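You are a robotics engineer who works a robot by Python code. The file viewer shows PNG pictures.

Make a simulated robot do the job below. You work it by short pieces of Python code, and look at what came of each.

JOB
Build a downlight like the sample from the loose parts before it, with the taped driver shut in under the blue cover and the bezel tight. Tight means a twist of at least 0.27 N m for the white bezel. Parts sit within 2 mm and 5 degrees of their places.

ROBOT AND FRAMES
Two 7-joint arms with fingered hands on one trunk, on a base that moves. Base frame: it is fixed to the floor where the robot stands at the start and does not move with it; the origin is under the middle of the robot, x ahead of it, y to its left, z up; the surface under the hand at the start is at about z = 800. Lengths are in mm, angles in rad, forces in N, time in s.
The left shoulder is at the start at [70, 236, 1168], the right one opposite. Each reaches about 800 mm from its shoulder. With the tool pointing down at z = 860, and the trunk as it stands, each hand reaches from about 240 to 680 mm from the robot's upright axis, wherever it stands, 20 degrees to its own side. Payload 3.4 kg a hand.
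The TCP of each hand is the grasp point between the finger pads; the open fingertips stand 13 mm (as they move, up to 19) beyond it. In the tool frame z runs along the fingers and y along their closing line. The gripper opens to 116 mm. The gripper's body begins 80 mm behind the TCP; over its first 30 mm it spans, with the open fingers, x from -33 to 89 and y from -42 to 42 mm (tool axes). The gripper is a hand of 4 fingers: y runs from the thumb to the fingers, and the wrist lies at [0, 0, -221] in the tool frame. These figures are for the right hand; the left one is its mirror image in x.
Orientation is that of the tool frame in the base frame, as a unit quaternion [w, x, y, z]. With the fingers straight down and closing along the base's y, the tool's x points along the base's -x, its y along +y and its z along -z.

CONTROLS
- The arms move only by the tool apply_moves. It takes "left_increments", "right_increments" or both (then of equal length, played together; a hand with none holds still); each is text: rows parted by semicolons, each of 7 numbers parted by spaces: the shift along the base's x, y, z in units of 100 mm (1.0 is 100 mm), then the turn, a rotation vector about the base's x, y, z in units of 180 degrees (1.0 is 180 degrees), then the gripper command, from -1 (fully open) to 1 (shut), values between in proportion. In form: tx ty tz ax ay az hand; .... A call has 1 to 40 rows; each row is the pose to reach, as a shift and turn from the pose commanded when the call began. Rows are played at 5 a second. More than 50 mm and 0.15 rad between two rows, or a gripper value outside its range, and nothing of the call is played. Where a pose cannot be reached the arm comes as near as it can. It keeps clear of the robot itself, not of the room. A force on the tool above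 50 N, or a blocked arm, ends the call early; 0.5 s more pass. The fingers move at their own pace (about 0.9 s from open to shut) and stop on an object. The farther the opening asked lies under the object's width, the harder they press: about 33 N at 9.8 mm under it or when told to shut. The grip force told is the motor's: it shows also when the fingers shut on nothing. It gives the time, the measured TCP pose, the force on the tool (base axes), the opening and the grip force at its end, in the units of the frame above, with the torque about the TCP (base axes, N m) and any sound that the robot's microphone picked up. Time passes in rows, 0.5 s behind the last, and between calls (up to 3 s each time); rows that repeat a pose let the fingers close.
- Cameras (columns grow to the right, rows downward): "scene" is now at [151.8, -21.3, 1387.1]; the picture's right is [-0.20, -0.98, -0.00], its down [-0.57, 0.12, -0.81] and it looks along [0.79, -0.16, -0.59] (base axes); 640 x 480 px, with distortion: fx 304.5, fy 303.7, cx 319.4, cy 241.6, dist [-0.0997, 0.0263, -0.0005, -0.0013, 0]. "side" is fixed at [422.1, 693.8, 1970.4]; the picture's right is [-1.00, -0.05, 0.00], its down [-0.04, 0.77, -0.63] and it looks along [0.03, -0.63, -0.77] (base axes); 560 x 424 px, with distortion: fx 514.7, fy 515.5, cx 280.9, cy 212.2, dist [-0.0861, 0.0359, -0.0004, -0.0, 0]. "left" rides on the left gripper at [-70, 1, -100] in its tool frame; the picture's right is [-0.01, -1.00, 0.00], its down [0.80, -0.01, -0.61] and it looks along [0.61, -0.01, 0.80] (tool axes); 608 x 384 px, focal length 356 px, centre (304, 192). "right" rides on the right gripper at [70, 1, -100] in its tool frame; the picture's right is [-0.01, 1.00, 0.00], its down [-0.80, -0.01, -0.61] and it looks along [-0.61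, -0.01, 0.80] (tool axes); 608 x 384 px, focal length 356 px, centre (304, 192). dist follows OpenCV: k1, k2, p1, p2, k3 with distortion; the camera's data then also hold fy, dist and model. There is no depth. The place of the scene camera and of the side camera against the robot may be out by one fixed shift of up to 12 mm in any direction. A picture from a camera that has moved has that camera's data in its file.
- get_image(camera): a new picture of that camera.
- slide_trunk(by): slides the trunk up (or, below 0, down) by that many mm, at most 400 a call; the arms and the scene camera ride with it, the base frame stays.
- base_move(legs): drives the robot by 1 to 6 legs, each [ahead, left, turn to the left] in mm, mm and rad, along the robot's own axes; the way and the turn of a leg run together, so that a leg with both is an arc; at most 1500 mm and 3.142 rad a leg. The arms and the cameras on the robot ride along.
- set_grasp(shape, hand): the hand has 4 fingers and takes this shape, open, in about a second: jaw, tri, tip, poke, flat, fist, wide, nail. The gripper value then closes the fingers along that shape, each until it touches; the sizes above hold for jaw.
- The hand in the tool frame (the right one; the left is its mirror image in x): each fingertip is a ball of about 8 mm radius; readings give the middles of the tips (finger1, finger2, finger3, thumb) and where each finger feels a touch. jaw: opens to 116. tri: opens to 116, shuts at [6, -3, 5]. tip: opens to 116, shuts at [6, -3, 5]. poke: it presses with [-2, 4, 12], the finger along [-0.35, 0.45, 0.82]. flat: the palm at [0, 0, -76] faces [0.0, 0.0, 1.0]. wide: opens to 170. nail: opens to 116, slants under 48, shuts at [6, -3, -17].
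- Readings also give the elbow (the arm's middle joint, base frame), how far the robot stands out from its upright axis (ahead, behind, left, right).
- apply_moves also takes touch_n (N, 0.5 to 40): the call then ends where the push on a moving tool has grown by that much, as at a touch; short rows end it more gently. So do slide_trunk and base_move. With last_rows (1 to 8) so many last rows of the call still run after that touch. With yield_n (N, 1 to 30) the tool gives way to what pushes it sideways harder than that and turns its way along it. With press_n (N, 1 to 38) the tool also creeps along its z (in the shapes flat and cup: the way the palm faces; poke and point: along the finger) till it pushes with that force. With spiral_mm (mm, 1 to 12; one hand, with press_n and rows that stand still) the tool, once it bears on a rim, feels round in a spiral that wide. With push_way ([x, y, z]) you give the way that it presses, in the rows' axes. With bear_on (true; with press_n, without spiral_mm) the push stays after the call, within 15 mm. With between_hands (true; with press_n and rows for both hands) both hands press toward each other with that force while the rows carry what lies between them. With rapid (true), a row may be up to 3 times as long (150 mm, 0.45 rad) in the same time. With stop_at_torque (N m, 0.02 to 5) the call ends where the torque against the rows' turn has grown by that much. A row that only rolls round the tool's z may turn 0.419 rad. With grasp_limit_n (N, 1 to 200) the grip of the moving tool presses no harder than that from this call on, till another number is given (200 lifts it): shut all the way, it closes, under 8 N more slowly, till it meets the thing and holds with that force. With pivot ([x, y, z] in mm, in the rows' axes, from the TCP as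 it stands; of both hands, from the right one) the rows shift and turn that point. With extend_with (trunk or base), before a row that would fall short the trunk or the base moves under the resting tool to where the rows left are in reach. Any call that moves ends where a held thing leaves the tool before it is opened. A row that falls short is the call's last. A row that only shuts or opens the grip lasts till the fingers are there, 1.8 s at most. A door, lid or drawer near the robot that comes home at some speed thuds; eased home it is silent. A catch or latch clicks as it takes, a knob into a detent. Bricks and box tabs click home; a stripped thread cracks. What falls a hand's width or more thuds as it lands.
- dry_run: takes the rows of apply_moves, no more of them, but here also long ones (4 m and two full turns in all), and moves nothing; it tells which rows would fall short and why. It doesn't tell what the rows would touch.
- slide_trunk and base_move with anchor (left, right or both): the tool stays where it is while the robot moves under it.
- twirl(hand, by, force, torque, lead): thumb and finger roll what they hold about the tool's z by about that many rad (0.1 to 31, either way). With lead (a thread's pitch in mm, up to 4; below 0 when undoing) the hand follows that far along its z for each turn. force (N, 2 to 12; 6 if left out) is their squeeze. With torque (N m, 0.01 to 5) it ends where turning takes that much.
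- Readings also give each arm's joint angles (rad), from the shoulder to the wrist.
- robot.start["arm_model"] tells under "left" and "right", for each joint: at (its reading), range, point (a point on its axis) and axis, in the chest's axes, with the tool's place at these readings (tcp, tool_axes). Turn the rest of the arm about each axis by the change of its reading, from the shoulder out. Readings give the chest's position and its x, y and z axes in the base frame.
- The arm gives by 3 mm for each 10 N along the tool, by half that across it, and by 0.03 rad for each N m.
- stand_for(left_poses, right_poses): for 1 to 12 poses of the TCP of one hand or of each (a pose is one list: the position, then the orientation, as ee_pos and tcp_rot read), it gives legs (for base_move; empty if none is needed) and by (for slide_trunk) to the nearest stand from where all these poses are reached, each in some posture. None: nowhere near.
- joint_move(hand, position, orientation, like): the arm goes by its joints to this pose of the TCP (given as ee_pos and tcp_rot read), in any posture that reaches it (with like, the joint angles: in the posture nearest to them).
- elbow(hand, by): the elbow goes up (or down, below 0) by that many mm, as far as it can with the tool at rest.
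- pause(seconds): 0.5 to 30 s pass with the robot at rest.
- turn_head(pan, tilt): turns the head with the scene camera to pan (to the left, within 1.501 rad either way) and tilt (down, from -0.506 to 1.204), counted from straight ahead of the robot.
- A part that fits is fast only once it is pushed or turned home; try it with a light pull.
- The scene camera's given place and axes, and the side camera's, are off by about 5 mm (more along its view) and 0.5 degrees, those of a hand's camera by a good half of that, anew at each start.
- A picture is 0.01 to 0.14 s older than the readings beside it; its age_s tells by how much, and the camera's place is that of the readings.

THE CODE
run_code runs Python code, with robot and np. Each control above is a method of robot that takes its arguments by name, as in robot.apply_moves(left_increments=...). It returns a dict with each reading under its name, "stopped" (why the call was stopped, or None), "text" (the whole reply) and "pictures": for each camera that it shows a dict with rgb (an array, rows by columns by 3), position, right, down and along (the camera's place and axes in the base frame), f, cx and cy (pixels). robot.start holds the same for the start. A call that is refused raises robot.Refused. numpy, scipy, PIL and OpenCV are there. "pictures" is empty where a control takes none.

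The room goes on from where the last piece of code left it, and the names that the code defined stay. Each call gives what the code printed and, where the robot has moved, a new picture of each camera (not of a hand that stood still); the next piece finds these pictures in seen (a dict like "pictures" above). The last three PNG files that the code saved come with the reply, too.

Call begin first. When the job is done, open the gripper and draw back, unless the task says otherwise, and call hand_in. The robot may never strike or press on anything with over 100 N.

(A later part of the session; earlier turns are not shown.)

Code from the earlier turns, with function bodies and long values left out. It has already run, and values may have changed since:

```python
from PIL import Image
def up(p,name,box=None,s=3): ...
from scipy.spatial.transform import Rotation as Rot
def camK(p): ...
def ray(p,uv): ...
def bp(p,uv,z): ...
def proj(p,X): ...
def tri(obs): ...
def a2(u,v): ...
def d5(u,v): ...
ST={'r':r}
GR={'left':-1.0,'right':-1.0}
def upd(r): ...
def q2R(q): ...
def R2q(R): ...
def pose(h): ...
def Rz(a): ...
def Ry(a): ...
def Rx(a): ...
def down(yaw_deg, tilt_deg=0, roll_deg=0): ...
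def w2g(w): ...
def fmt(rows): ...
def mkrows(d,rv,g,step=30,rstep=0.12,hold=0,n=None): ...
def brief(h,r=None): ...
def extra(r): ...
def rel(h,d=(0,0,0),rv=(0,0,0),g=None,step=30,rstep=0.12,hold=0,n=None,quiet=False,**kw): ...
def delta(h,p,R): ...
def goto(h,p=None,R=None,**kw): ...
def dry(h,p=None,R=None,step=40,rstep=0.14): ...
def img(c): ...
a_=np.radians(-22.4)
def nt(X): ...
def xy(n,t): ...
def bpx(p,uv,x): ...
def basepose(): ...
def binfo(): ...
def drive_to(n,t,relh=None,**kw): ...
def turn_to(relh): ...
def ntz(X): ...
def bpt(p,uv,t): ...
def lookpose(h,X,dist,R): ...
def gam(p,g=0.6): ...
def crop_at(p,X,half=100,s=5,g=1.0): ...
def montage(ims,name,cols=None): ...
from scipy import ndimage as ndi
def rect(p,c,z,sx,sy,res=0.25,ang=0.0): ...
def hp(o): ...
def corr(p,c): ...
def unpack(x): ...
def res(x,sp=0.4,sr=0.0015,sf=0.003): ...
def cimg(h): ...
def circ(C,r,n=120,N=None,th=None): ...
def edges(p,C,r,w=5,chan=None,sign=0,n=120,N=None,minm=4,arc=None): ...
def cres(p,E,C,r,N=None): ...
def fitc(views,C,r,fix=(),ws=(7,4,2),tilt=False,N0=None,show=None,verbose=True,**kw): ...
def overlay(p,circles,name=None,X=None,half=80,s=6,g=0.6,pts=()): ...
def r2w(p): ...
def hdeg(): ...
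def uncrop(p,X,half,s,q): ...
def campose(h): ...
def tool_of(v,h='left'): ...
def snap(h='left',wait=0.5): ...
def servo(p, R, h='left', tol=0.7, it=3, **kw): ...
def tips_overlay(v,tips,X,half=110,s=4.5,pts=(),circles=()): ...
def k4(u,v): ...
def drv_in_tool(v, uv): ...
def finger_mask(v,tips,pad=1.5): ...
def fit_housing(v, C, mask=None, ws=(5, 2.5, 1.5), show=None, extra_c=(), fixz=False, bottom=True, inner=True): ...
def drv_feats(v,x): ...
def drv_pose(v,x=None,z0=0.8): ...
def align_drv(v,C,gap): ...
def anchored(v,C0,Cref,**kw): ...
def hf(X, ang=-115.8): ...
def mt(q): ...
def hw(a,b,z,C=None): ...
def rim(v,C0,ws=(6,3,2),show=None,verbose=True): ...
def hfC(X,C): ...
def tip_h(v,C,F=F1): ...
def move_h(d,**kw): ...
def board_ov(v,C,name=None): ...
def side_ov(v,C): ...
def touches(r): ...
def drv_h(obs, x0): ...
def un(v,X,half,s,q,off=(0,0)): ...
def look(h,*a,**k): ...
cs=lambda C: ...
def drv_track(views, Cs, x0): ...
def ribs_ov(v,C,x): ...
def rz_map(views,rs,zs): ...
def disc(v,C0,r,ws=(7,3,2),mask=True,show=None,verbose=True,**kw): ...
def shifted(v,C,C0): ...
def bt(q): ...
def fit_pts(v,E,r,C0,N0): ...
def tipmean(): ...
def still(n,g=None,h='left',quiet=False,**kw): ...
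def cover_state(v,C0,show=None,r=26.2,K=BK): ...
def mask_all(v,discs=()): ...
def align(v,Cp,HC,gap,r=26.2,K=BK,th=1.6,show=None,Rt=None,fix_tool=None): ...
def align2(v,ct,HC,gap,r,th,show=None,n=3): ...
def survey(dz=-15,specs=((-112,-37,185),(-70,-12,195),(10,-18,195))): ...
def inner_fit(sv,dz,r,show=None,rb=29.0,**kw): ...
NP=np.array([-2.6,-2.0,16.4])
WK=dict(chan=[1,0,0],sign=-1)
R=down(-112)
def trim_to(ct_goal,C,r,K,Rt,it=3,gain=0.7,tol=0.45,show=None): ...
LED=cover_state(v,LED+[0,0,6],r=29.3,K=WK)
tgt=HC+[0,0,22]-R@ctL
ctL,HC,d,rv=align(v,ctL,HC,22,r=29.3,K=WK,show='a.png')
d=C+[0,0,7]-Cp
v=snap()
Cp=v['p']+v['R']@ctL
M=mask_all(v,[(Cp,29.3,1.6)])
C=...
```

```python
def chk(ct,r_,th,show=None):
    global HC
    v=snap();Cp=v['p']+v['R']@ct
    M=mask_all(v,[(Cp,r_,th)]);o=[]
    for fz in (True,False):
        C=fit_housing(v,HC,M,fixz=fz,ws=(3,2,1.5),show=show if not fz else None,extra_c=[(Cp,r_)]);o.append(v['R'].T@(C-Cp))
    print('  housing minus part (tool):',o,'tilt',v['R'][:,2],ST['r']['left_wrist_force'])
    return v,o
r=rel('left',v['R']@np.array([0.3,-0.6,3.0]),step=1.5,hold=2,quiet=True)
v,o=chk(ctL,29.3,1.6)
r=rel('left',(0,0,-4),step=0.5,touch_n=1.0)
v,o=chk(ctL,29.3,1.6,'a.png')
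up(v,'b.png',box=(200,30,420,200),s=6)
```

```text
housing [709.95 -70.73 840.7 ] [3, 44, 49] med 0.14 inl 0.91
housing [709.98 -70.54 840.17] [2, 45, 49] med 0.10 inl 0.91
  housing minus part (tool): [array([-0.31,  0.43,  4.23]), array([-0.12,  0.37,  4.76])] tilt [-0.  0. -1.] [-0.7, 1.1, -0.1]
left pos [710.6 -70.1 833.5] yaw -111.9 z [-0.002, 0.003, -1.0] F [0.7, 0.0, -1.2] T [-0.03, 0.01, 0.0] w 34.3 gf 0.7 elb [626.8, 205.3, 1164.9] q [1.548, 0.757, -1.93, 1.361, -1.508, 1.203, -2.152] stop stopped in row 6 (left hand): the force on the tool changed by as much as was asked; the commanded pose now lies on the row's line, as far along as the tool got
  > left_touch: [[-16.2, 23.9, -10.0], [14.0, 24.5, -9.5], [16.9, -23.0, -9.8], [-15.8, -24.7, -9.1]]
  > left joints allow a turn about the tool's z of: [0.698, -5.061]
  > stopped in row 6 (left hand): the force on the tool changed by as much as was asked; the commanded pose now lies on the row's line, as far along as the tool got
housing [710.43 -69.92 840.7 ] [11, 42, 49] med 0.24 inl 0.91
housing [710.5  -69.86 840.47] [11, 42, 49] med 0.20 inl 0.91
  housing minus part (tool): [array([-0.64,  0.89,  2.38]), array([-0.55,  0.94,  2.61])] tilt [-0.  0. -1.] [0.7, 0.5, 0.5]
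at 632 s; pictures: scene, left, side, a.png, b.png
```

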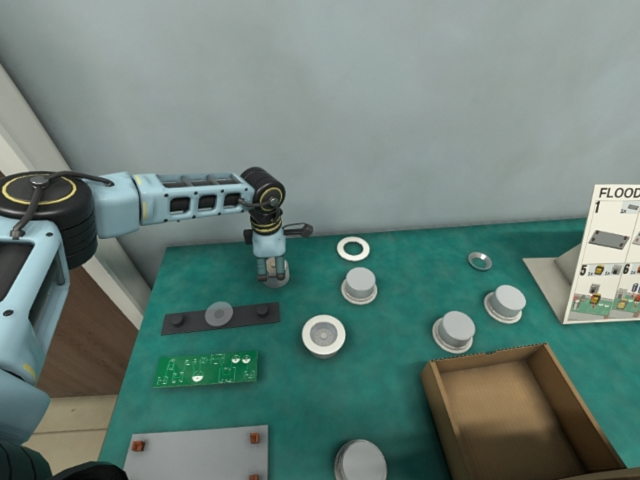

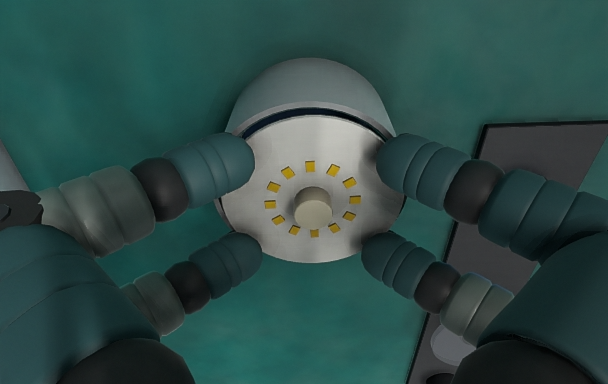

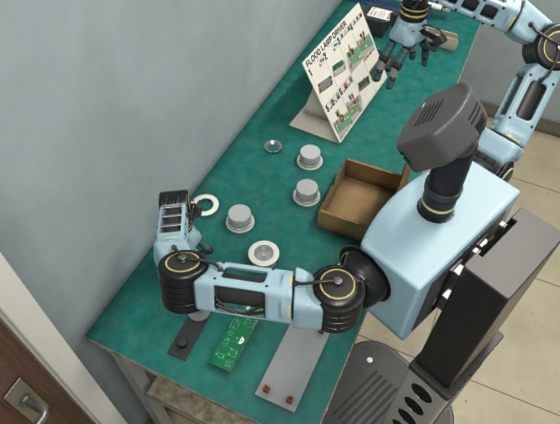

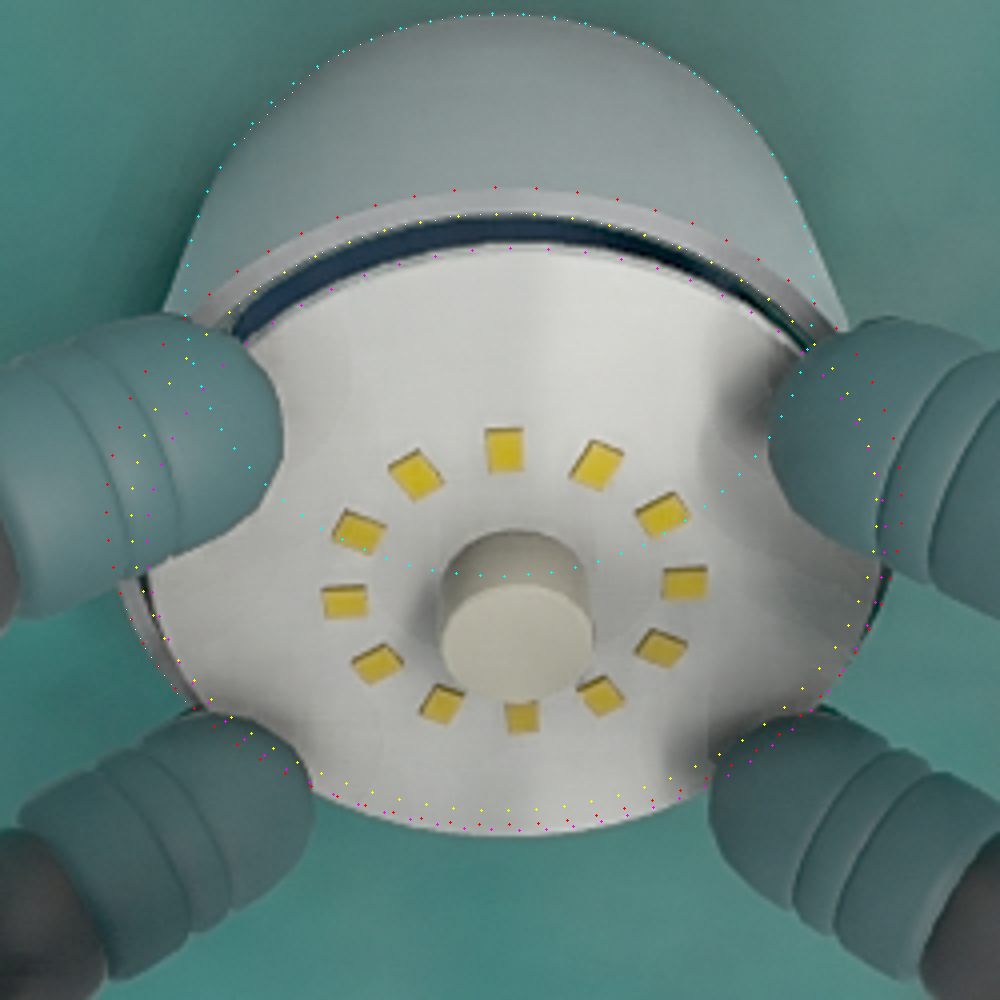

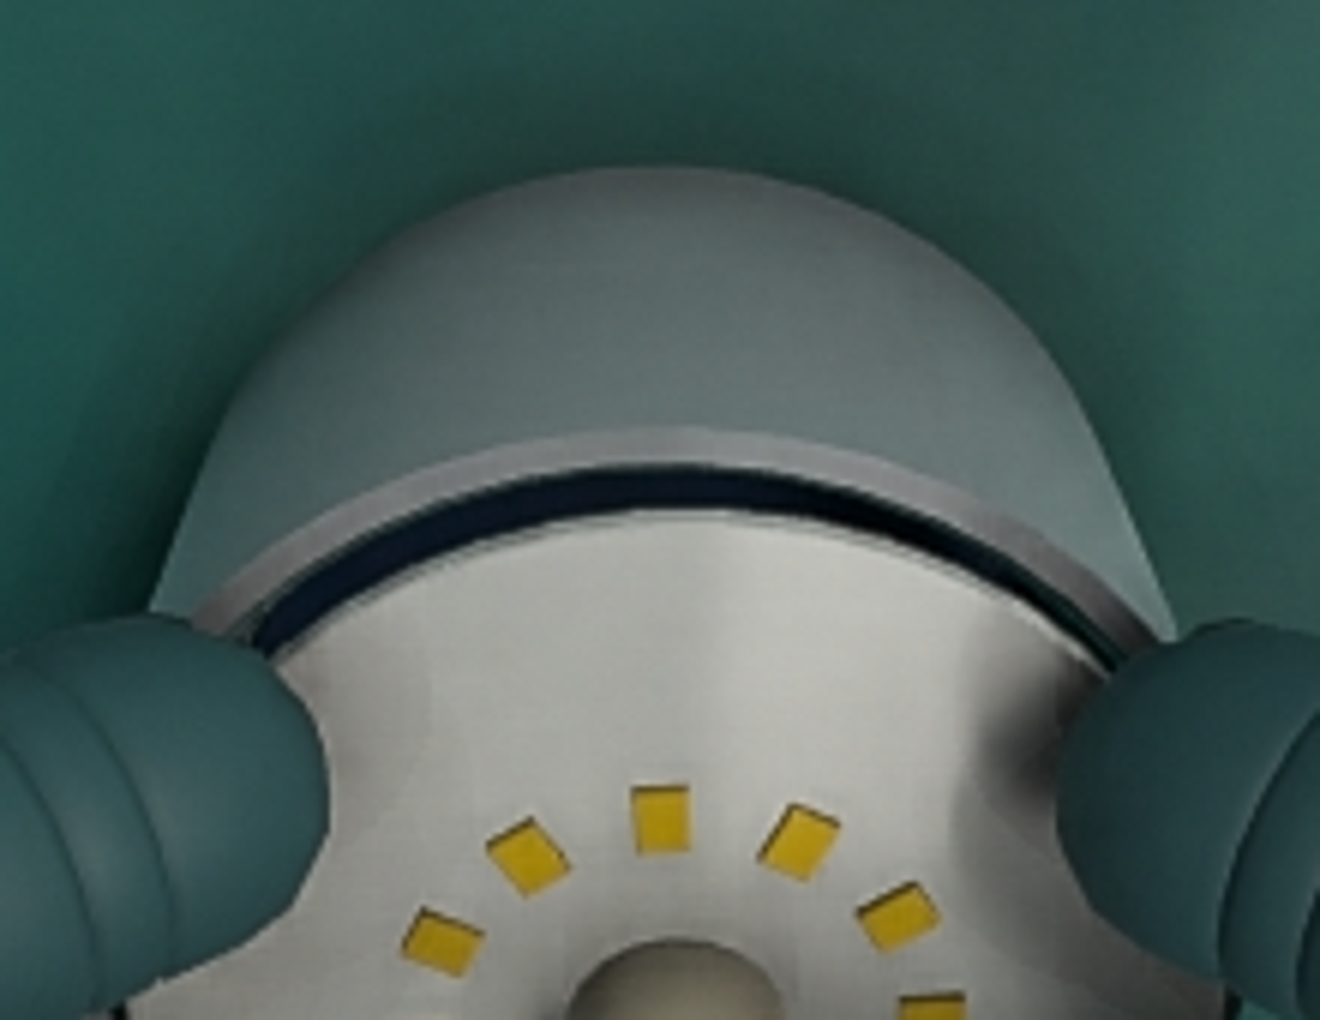

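```python
for i in range(4):
    e=o[1].copy()
    if np.hypot(*e[:2])<0.3: break
    e[2]=(e[2]-3.0)*0.5;e[:2]*=0.5
    r=rel('left',v['R']@e,n=1,hold=2,quiet=True)
    v,o=chk(ctL,29.3,1.6,'a.png')
print(touches(ST['r']))
```

```text
housing [710.41 -69.93 840.7 ] [11, 42, 49] med 0.24 inl 0.93
housing [710.49 -69.86 840.44] [11, 42, 49] med 0.22 inl 0.92
  housing minus part (tool): [array([-0.65,  0.88,  2.38]), array([-0.55,  0.92,  2.64])] tilt [-0.  0. -1.] [-0.3, 0.0, -0.8]
housing [710.08 -70.39 840.7 ] [16, 42, 50] med 0.29 inl 0.90
housing [710.24 -70.1  839.74] [3, 42, 50] med 0.11 inl 0.89
  housing minus part (tool): [array([-0.24, -0.21,  2.53]), array([ 0.09, -0.17,  3.5 ])] tilt [-0.  0. -1.] [0.3, 0.2, 0.4]
['left_touch: [[-15.4, 23.8, -9.8], [13.6, 25.4, -9.6], [17.8, -22.9, -9.3], [-14.9, -25.6, -8.6]]']
at 635 s; pictures: scene, side, a.png
```

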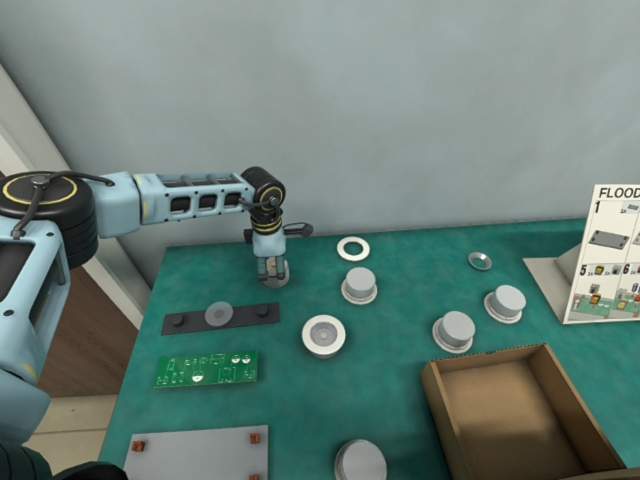

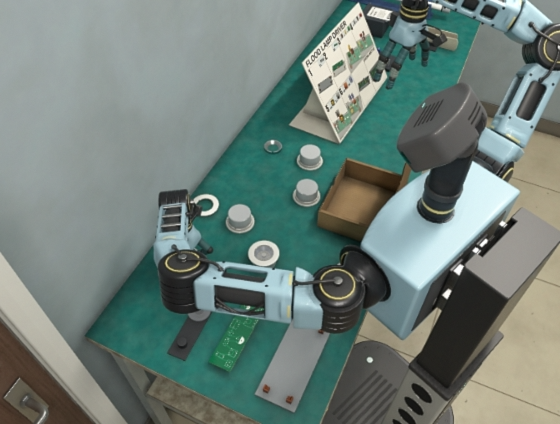

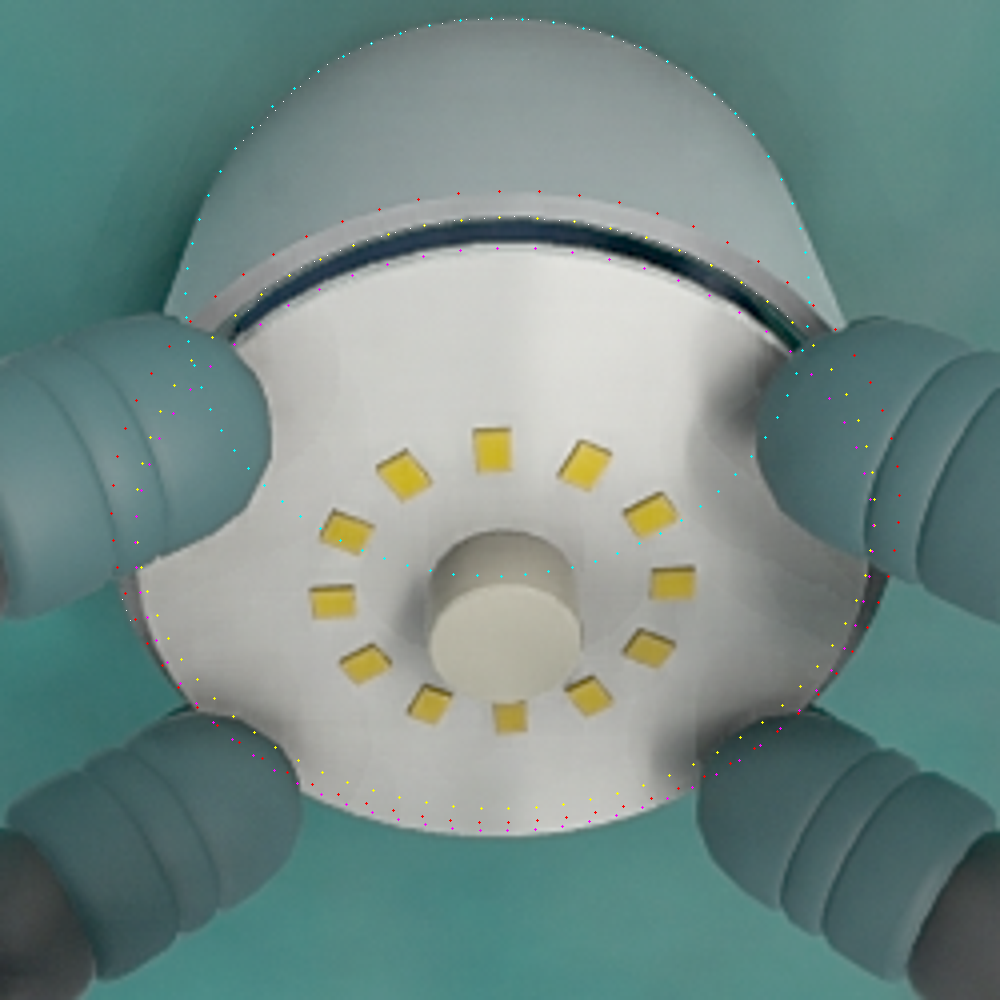

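```python
r=still(4,g=w2g(45),grasp_limit_n=200)
v=snap();up(v,'a.png',box=(170,30,450,290),s=4)
```

```text
left pos [711.8 -70.6 835.3] yaw -111.9 z [-0.001, 0.002, -1.0] F [0.8, 0.4, 4.1] T [-0.06, -0.03, 0.0] w 44.9 gf 0.0 elb [624.4, 205.6, 1162.9] q [1.55, 0.756, -1.927, 1.356, -1.504, 1.206, -2.155] stop None
  > left_mean force: [-0.18, 0.03, 2.49]
  > left_touch: [[-13.9, 27.2, -5.5], [15.1, 27.2, -4.7], [16.2, -27.1, -5.2], [-14.5, -27.2, -5.5]]
  > right_mean force: [0.03, 0.23, 0.26]
  > left joints allow a turn about the tool's z of: [0.698, -5.236]
at 637 s; pictures: scene, left, side, a.png
```

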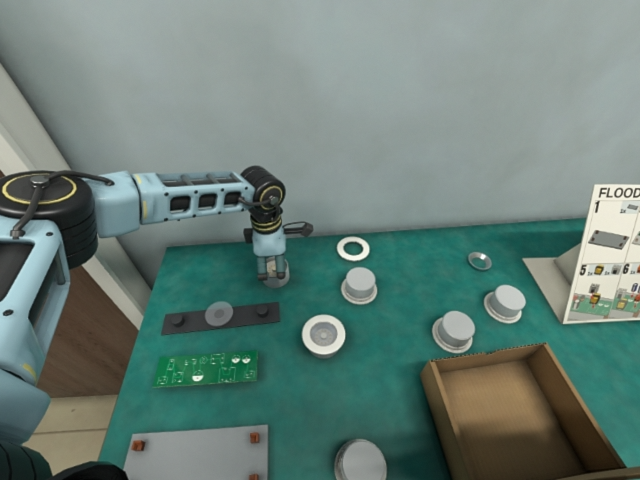

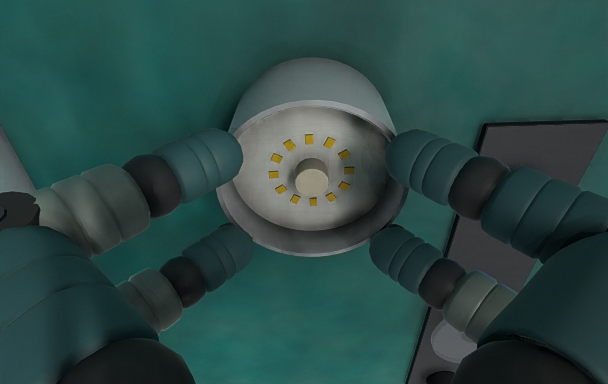

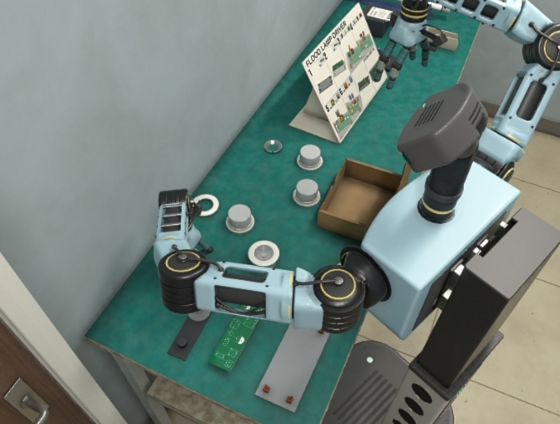

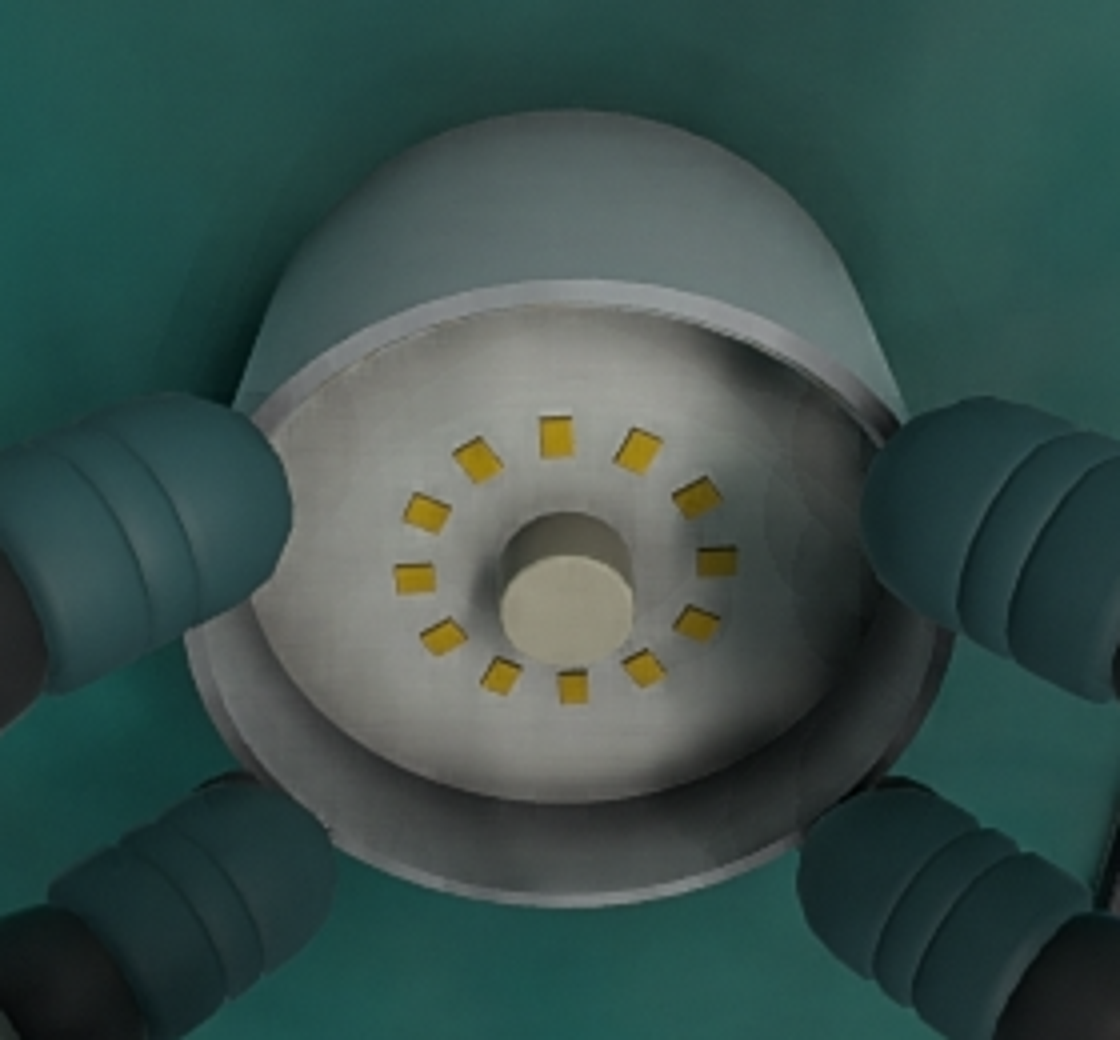

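```python
r=rel('left',(0,0,12),step=2,quiet=True)
r=rel('left',(0,0,40),step=15,quiet=True)
still(3,g=-1,quiet=True)
HC[2]=840.7
vs,Cs,sv=survey(dz=-8)
print(np.array(Cs))
# the ring of twelve yellow chips gives the board's plane
def chips(p,C):
    a=p['rgb'].astype(float);m=(a[...,0]+a[...,1])/2-a[...,2]
    u=proj(p,C);Y,X=np.mgrid[:384,:608];m[(X-u[0])**2+(Y-u[1])**2>50**2]=0
    lab,n=ndi.label(m>0.45*m.max());o=[]
    for k in range(1,n+1):
        mk=ndi.binary_dilation(lab==k)
        if (lab==k).sum()<8: continue
        w=np.clip(m,0,None)*mk;o.append([(w*X).sum()/w.sum(),(w*Y).sum()/w.sum()])
    return np.array(o)
ch=[chips(p,HC-[0,0,11]) for p in sv];print([len(c) for c in ch])
P0=bp(sv[0],ch[0],HC[2]-10.5);P=[]
for X in P0:
    obs=[]
    for p,c in zip(sv,ch):
        u=proj(p,X);k=np.argmin(np.linalg.norm(c-u,axis=1))
        if np.linalg.norm(c[k]-u)<5: obs.append((p,c[k]))
    if len(obs)==3: P.append(tri(obs)[0]-HC)
P=np.array(P);print(len(P),P.mean(0));co=np.linalg.lstsq(np.c_[P[:,:2],np.ones(len(P))],P[:,2],rcond=None)[0];print('tilt deg',np.degrees(co[:2]),'z',co[2])
montage([crop_at(p,HC+[0,0,-8],75,4.3,0.7) for p in sv],'m.png',3)
```

```text
C [711.02 -70.18 840.83] r 32.00  n [120] med 0.05 inl 1.00
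C [711.37 -70.25 840.94] r 32.00  n [120] med 0.05 inl 1.00
C [712.58 -70.41 841.64] r 32.00  n [120] med 0.05 inl 1.00
[[711.02 -70.18 840.83]
 [711.37 -70.25 840.94]
 [712.58 -70.41 841.64]]
[12, 12, 12]
12 [  0.12  -0.02 -10.86]
tilt deg [-0.42  0.23] z -10.856240793990855
at 650 s; pictures: scene, left, side, m.png
```

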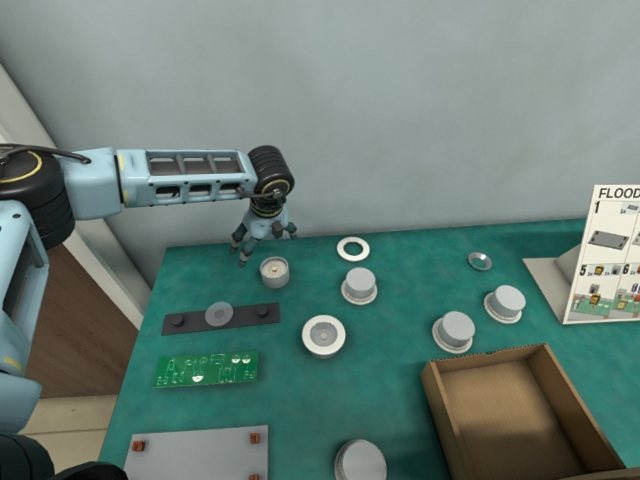

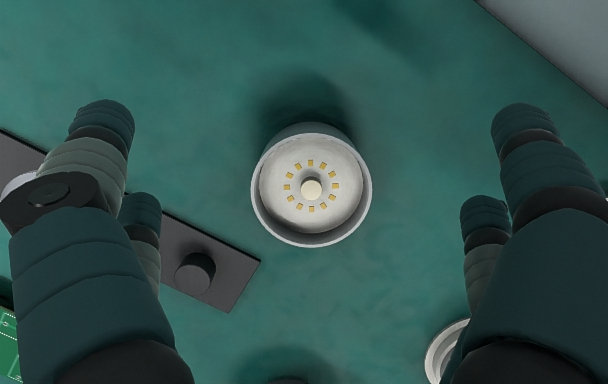

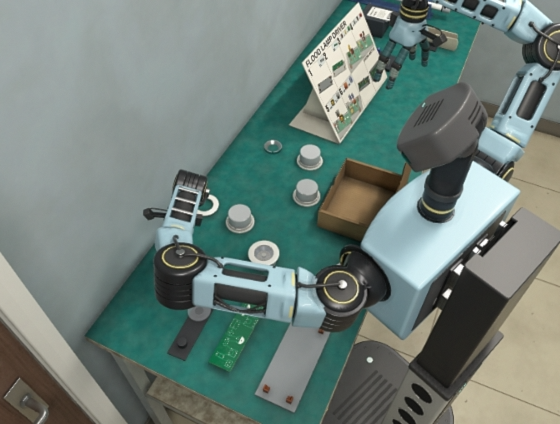

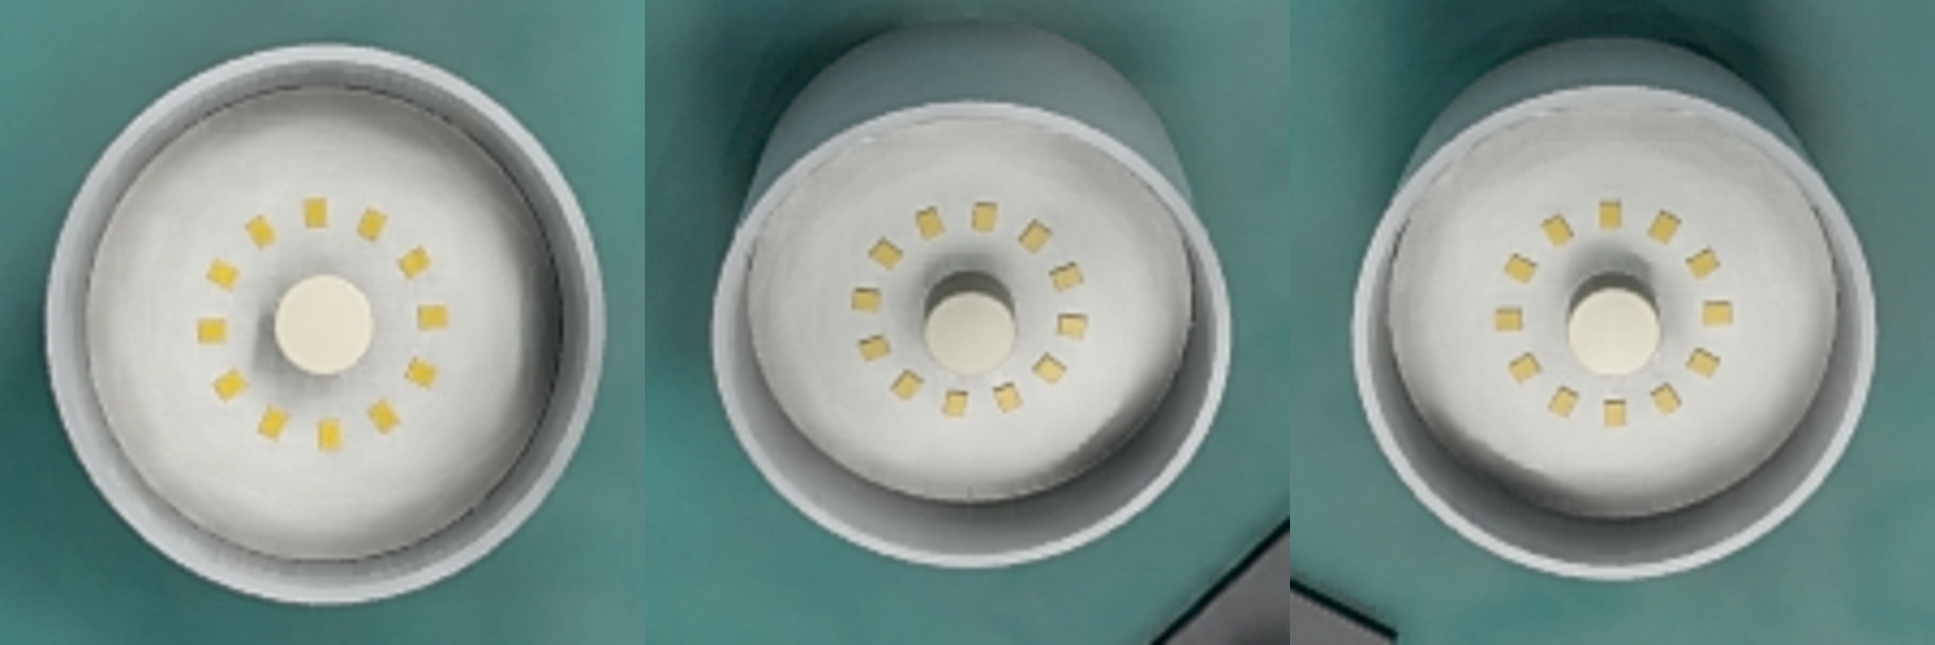

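```python
HC=np.array([711.2,-70.2,840.9])
R=down(-112)
r=goto('left',np.r_[HC[:2],905],R,quiet=True)
r=upd(robot.set_grasp(shape='poke',hand='left'))
tgt=HC+[0,0,5]-R@NP
v=servo(tgt,R,it=3);C=fit_housing(v,HC,mask_all(v));print(v['p']+v['R']@NP-C)
r=rel('left',(0,0,-12),step=1.5,touch_n=2.0);v=snap();print(v['p']+v['R']@NP-C)
r=rel('left',(0,0,-5),step=1,touch_n=8.0);v=snap();print(v['p']+v['R']@NP-C)
r=rel('left',(0,0,70),step=12,quiet=True)
r=upd(robot.set_grasp(shape='nail',hand='left'));GR['left']=-1
def q_of(R_):
    q=Rot.from_matrix(R_).as_quat();return [q[3],q[0],q[1],q[2]]
RF=np.array([514,-559,800.])
s=robot.stand_for(left_poses=[list(RF)+q_of(down(-112)),list(HC-[0,0,8])+q_of(down(-112))]);print(s['text'])
s=robot.stand_for(left_poses=[list(RF)+q_of(down(-112))]);print(s['text'])
binfo()
```

```text
housing [710.35 -69.85 841.38] [34, 65, 49] med 0.24 inl 0.90
[-0.4   2.61  5.7 ]
left pos [715.5 -66.5 852.9] yaw -112.0 z [0.003, 0.002, -1.0] F [0.2, 0.2, 0.4] T [0.01, 0.03, 0.0] w 0.0 gf 0.1 elb [625.9, 211.7, 1173.9] q [1.588, 0.78, -1.929, 1.388, -1.497, 1.234, -2.154] stop None
  > left_touch: [-, -, -, [-1.4, -1.5, 16.2]]
  > left joints allow a turn about the tool's z of: [0.698, -5.236]
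[ 0.4   1.22 -6.12]
left pos [713.1 -67.3 849.7] yaw -112.0 z [0.006, 0.002, -1.0] F [-0.2, 0.9, 8.9] T [0.01, 0.0, -0.01] w 0.0 gf 0.2 elb [628.7, 209.2, 1170.0] q [1.581, 0.775, -1.927, 1.382, -1.499, 1.227, -2.155] stop None
  > left_touch: [-, -, -, [-2.4, 2.0, 13.7]]
  > left joints allow a turn about the tool's z of: [0.698, -5.236]
[-0.41  1.01 -6.9 ]
legs: [[0.0, -150.0, 0.0], [0.0, 0.0, -1.047]]
by: -100.0
legs: [[150.0, -525.0, 0.0], [0.0, 0.0, -0.524]]
by: 0.0
base xy [137.5 119.2] nt [ 81.7 162.6] rel heading -22.2 chest [140.9, 116.5, 1179.5] out [616.0, 263.0, 490.0, 491.0]
at 668 s; pictures: scene, left, side
```

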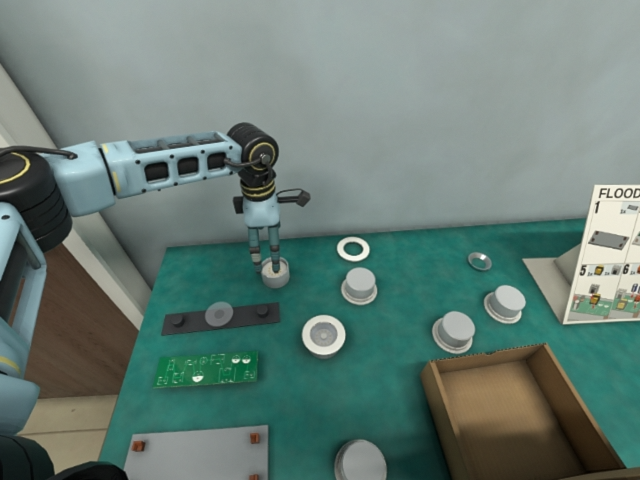

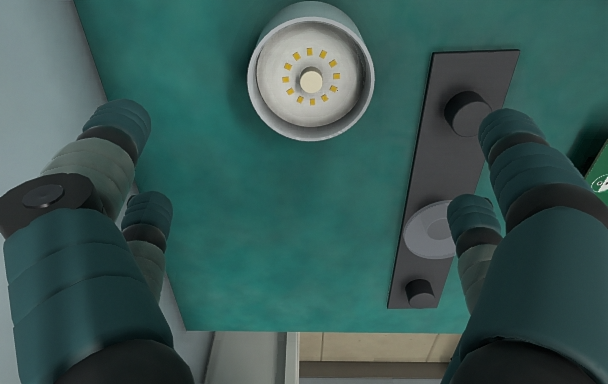

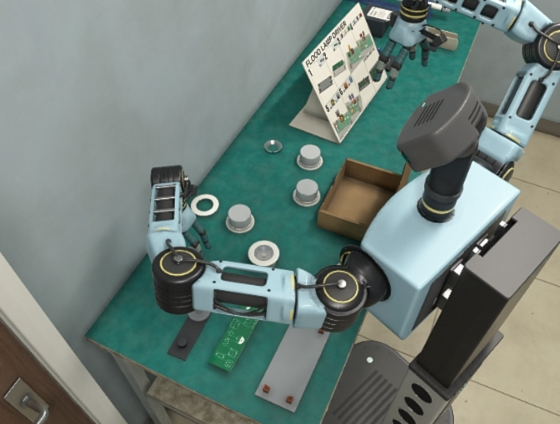

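```python
s=img('side');up(s,'a.png',box=(280,60,560,424),s=4)
am=robot.start['arm_model']['left'];print(am)
ims=[]
for pan,tilt in((-1.5,0.7),(-0.7,1.0)):
    upd(robot.turn_head(pan=pan,tilt=tilt));ims.append(Image.fromarray(img('scene')['rgb']).resize((960,720)))
montage(ims,'m.png',2)
```

```text
{'at': [1.79176, 0.13561, -1.32244, 0.90879, -1.56539, 1.92213, -0.76934], 'range': [[-1.15192, 2.96706], [-0.40143, 2.56563], [-2.56563, 2.56563], [0.03491, 2.51327], [-2.86234, 2.86234], [-2.00713, 2.00713], [-3.00197, 3.00197]], 'point': [[67.0, 170.4, 0.1], [67.0, 237.3, 0.0], [146.3, 248.4, 18.0], [333.4, 246.8, 67.8], [417.2, 201.3, 101.8], [551.7, 62.2, 173.5], [551.9, 62.2, 118.5]], 'axis': [[0.0, -1.0, 0.001], [-0.2217, 0.001, 0.9751], [-0.9662, -0.1354, -0.2195], [0.2473, -0.2445, -0.9376], [-0.6518, 0.674, -0.3477], [0.7183, 0.6957, 0.0023], [-0.0042, 0.0011, 1.0]], 'slides': [False, False, False, False, False, False, False], 'tcp': [552.6, 62.0, -47.9], 'tool_axes': [[-1.0, 0.0, -0.0042], [0.0, 1.0, -0.0011], [0.0042, -0.0011, -1.0]]}
at 672 s; pictures: scene, side, a.png, m.png
```

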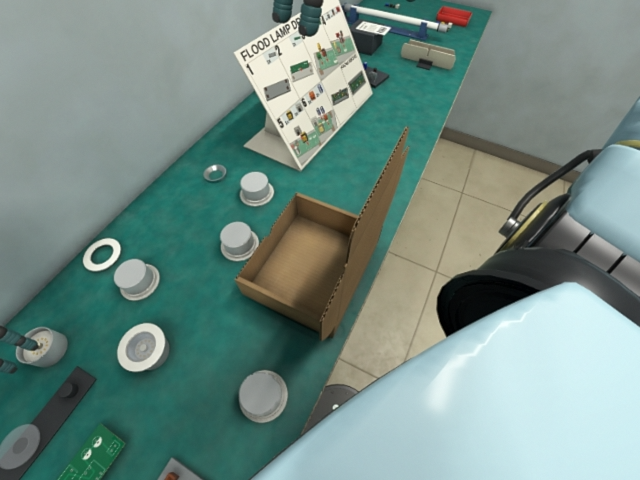

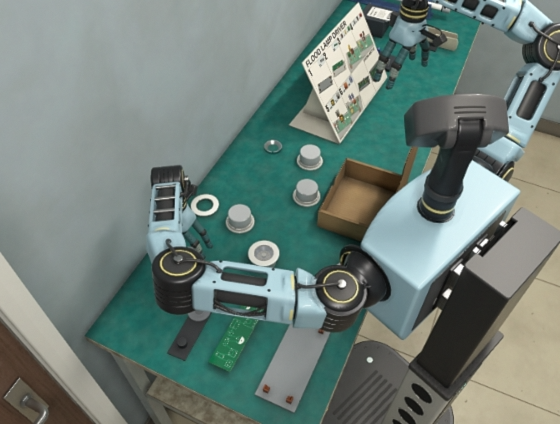

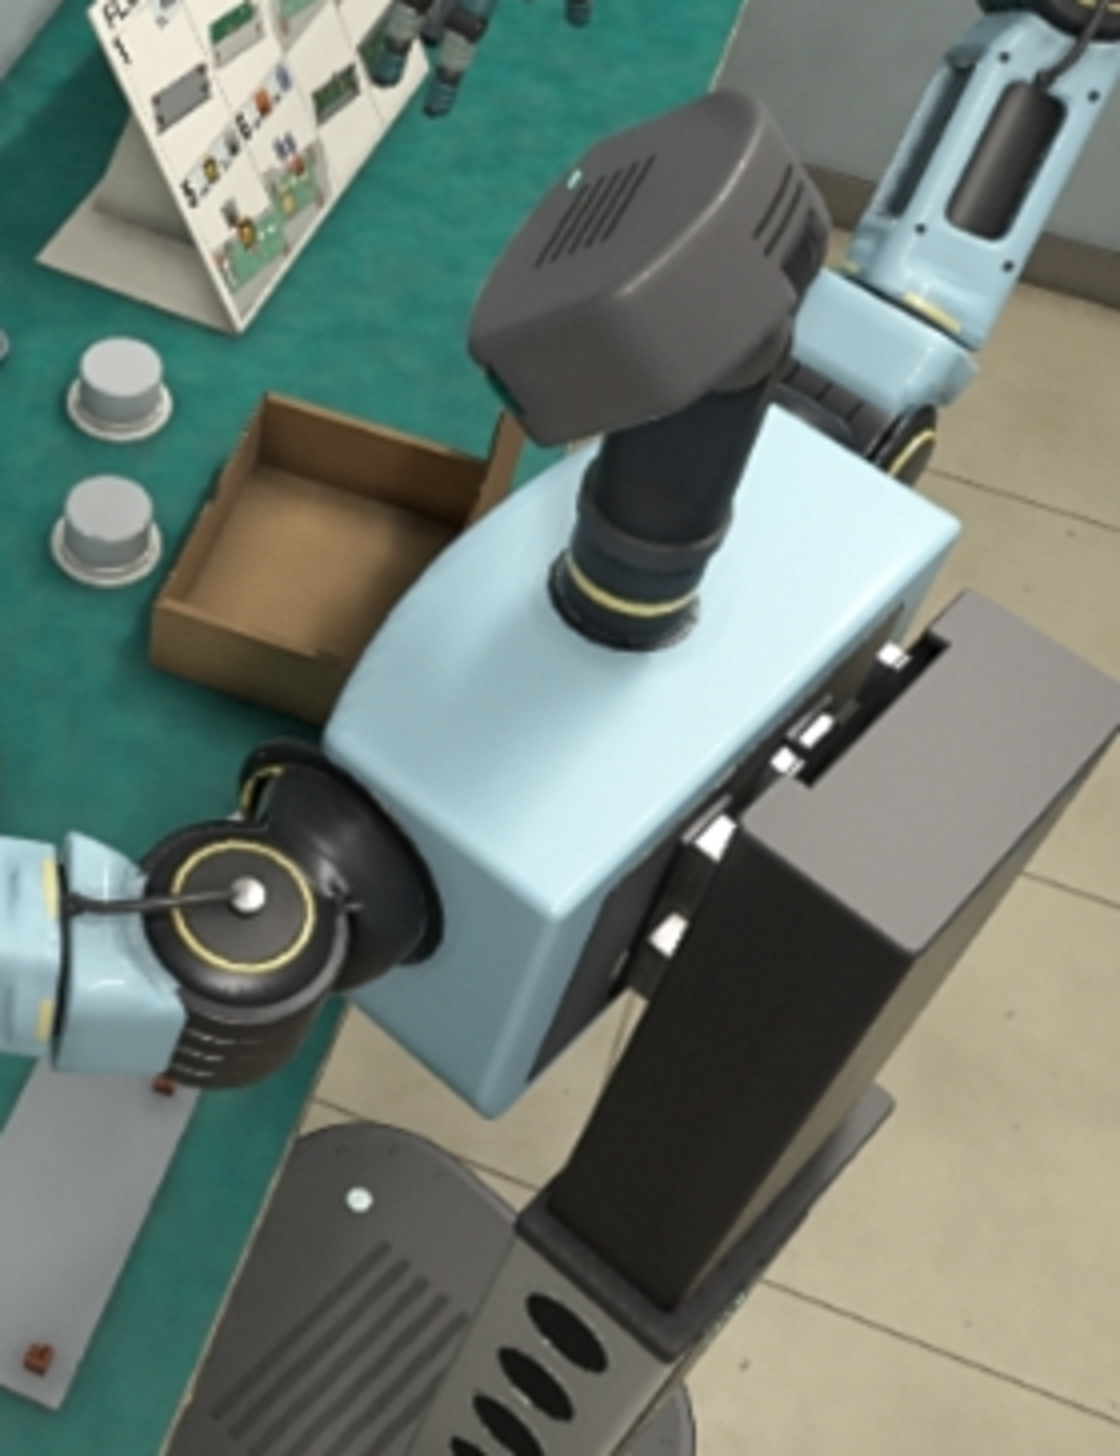

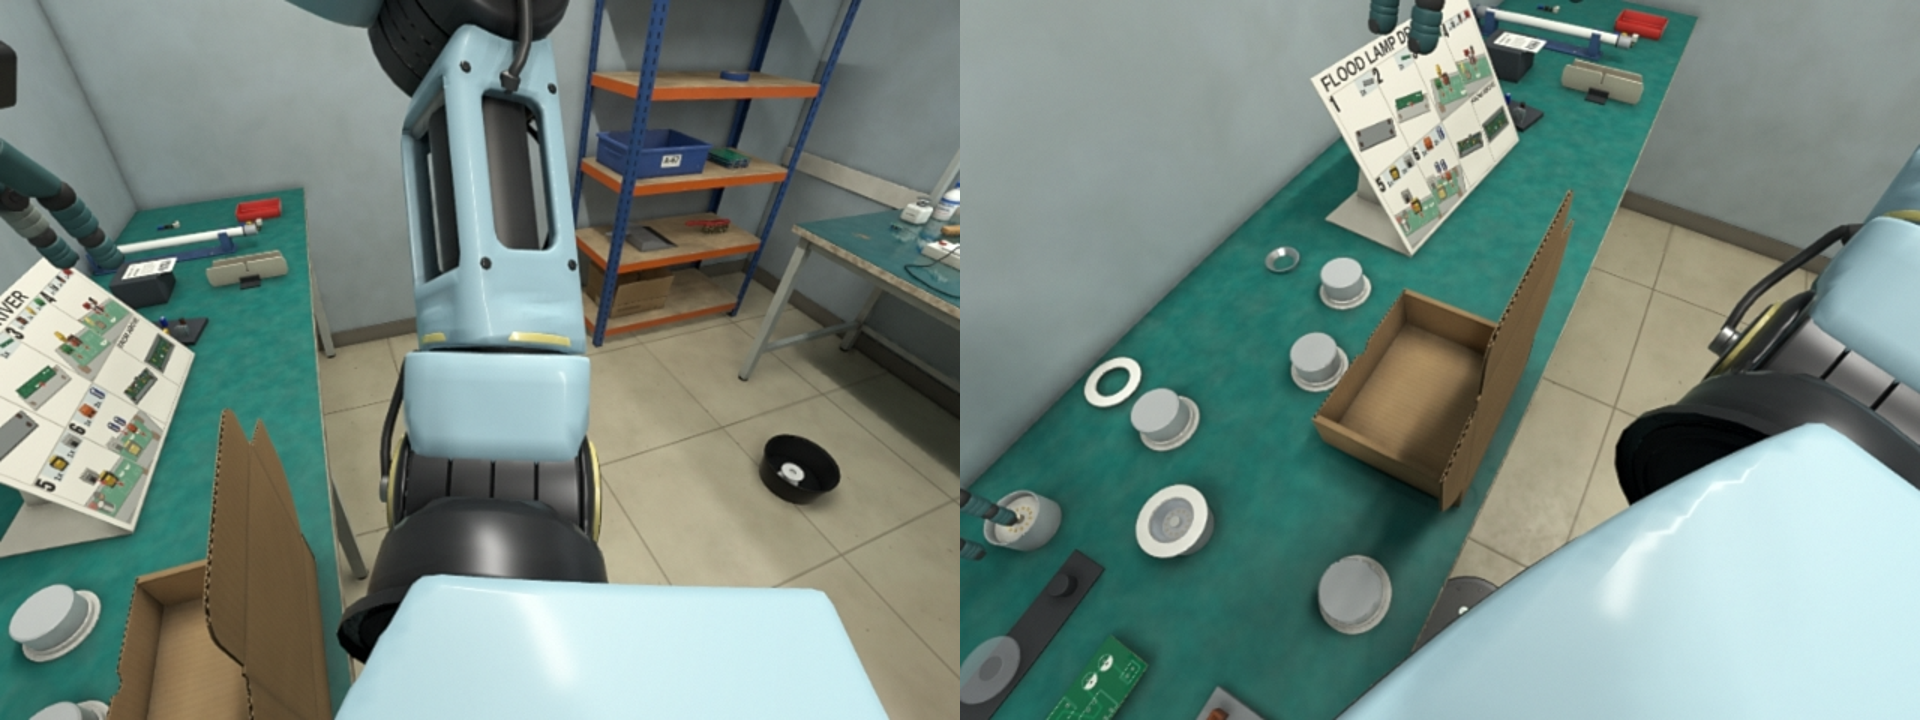

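```python
p0,h0=basepose()
def w2r(X): return np.r_[Rz(-h0)[:2,:2]@(np.array(X[:2])-p0),X[2]]
def U(q): return (280+q[0]/4-0.5,60+q[1]/4-0.5)
for nm,a,b in(('chest rear',(552,912),(960,522)),('chest front',(325,745),(778,405)),('col front',(738,822),(965,590))):
    zs=np.arange(1000,1500,2);e=[w2r(bp(s,U(a),z))[1]+w2r(bp(s,U(b),z))[1] for z in zs];z=zs[np.argmin(np.abs(e))]
    print(nm,w2r(bp(s,U(a),z)),w2r(bp(s,U(b),z)))
    if nm=='chest rear': cr=w2r(bp(s,U(a),z))
    if nm=='col front': print(' col rear',w2r(bp(s,U((915,952)),z)))
    if nm=='chest front': print(' mid front',w2r(bp(s,U((440,560)),z)))
zs=np.arange(800,1300,2);e=[np.linalg.norm(w2r(bp(s,U((490,1117)),z))[:2]-cr[:2]) for z in zs];z=zs[np.argmin(e)];print('chest bottom',w2r(bp(s,U((490,1117)),z)))
upd(robot.turn_head(pan=-1.5,tilt=0.7));a=img('scene');print('bowl',nt(bp(a,(800/1.5,480/1.5),0)),'leg',nt(bp(a,(362/1.5,578/1.5),0)),'other table',nt(bp(a,(742/1.5,380/1.5),0)))
upd(robot.turn_head(pan=0.2,tilt=0.8))
P=np.array(am['point']);print(np.linalg.norm(P[3]-P[1]),np.linalg.norm(P[5]-P[3]),np.linalg.norm(np.array(am['tcp'])-P[5]))
```

```text
chest rear [ -32.24  156.59 1256.  ] [ -32.46 -157.1  1256.  ]
chest front [  86.62  161.47 1254.  ] [  72.35 -160.16 1254.  ]
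 mid front [ 120.94   44.04 1254.  ]
col front [ -64.92   88.62 1288.  ] [ -63.01  -88.52 1288.  ]
 col rear [-147.08   87.71 1288.  ]
chest bottom [ -40.57  154.21 1078.  ]
bowl [-1353.32  -488.56] leg [ 250.86 -647.01] other table [-1542.72 -1020.02]
275.056448751888 304.8024606199892 221.4019195942077
at 675 s; pictures: scene, side
```

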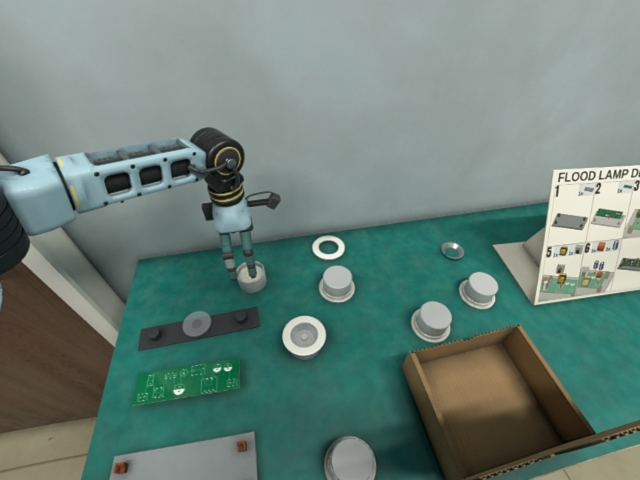

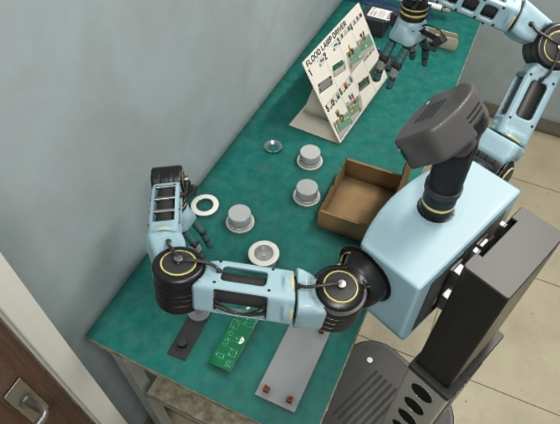

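```python
def as_if(Xn,yaw,n0,t0,relh):
    # the pose that, from the present stand, equals (n,t,z) seen from the stand (n0,t0,relh)
    p0,h0=basepose();h1=a_+np.radians(relh)
    d=xy(Xn[0],Xn[1])-xy(n0,t0);loc=Rz(-h1)[:2,:2]@d
    P=np.r_[p0+Rz(h0)[:2,:2]@loc,Xn[2]]
    return [float(x) for x in P]+[float(x) for x in q_of(down(yaw+np.degrees(h0-h1)))]
for nm,X in(('refl',(688,-321,797)),('hous',(685,205,833)),('lens',(582,323,812)),('bezel',(757,0,800))):
    o=[]
    for yaw in(-202,-157,-112,-67,-22,23,68,113):
        s_=robot.stand_for(left_poses=[as_if(X,yaw,85,140,-90)]);o.append((yaw,s_.get('legs'),s_.get('by')))
    print(nm,o)
```

```text
refl [(-202, [[75.0, 0.0, 0.0], [0.0, 0.0, -0.262]], -100.0), (-157, [[75.0, 0.0, 0.0], [0.0, 0.0, -0.262]], -100.0), (-112, [[75.0, 0.0, 0.0], [0.0, 0.0, -0.262]], -100.0), (-67, [[75.0, 0.0, 0.0], [0.0, 0.0, -0.262]], -100.0), (-22, [[75.0, 0.0, 0.0], [0.0, 0.0, -0.262]], -100.0), (23, [[75.0, 0.0, 0.0], [0.0, 0.0, -0.262]], -100.0), (68, [[75.0, 0.0, 0.0], [0.0, 0.0, -0.262]], -100.0), (113, [[75.0, 0.0, 0.0], [0.0, 0.0, -0.262]], -100.0)]
hous [(-202, [], 0.0), (-157, [], 0.0), (-112, [], 0.0), (-67, [], 0.0), (-22, [], 0.0), (23, [], 0.0), (68, [], 0.0), (113, [], 0.0)]
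lens [(-202, [], 0.0), (-157, [], 0.0), (-112, [], 0.0), (-67, [], 0.0), (-22, [], 0.0), (23, [], 0.0), (68, [], 0.0), (113, [], 0.0)]
bezel [(-202, [], -100.0), (-157, [], 0.0), (-112, [], 0.0), (-67, [], 0.0), (-22, [], -100.0), (23, [], -100.0), (68, [], -100.0), (113, [], -100.0)]
at 675 s; pictures: scene, side
```

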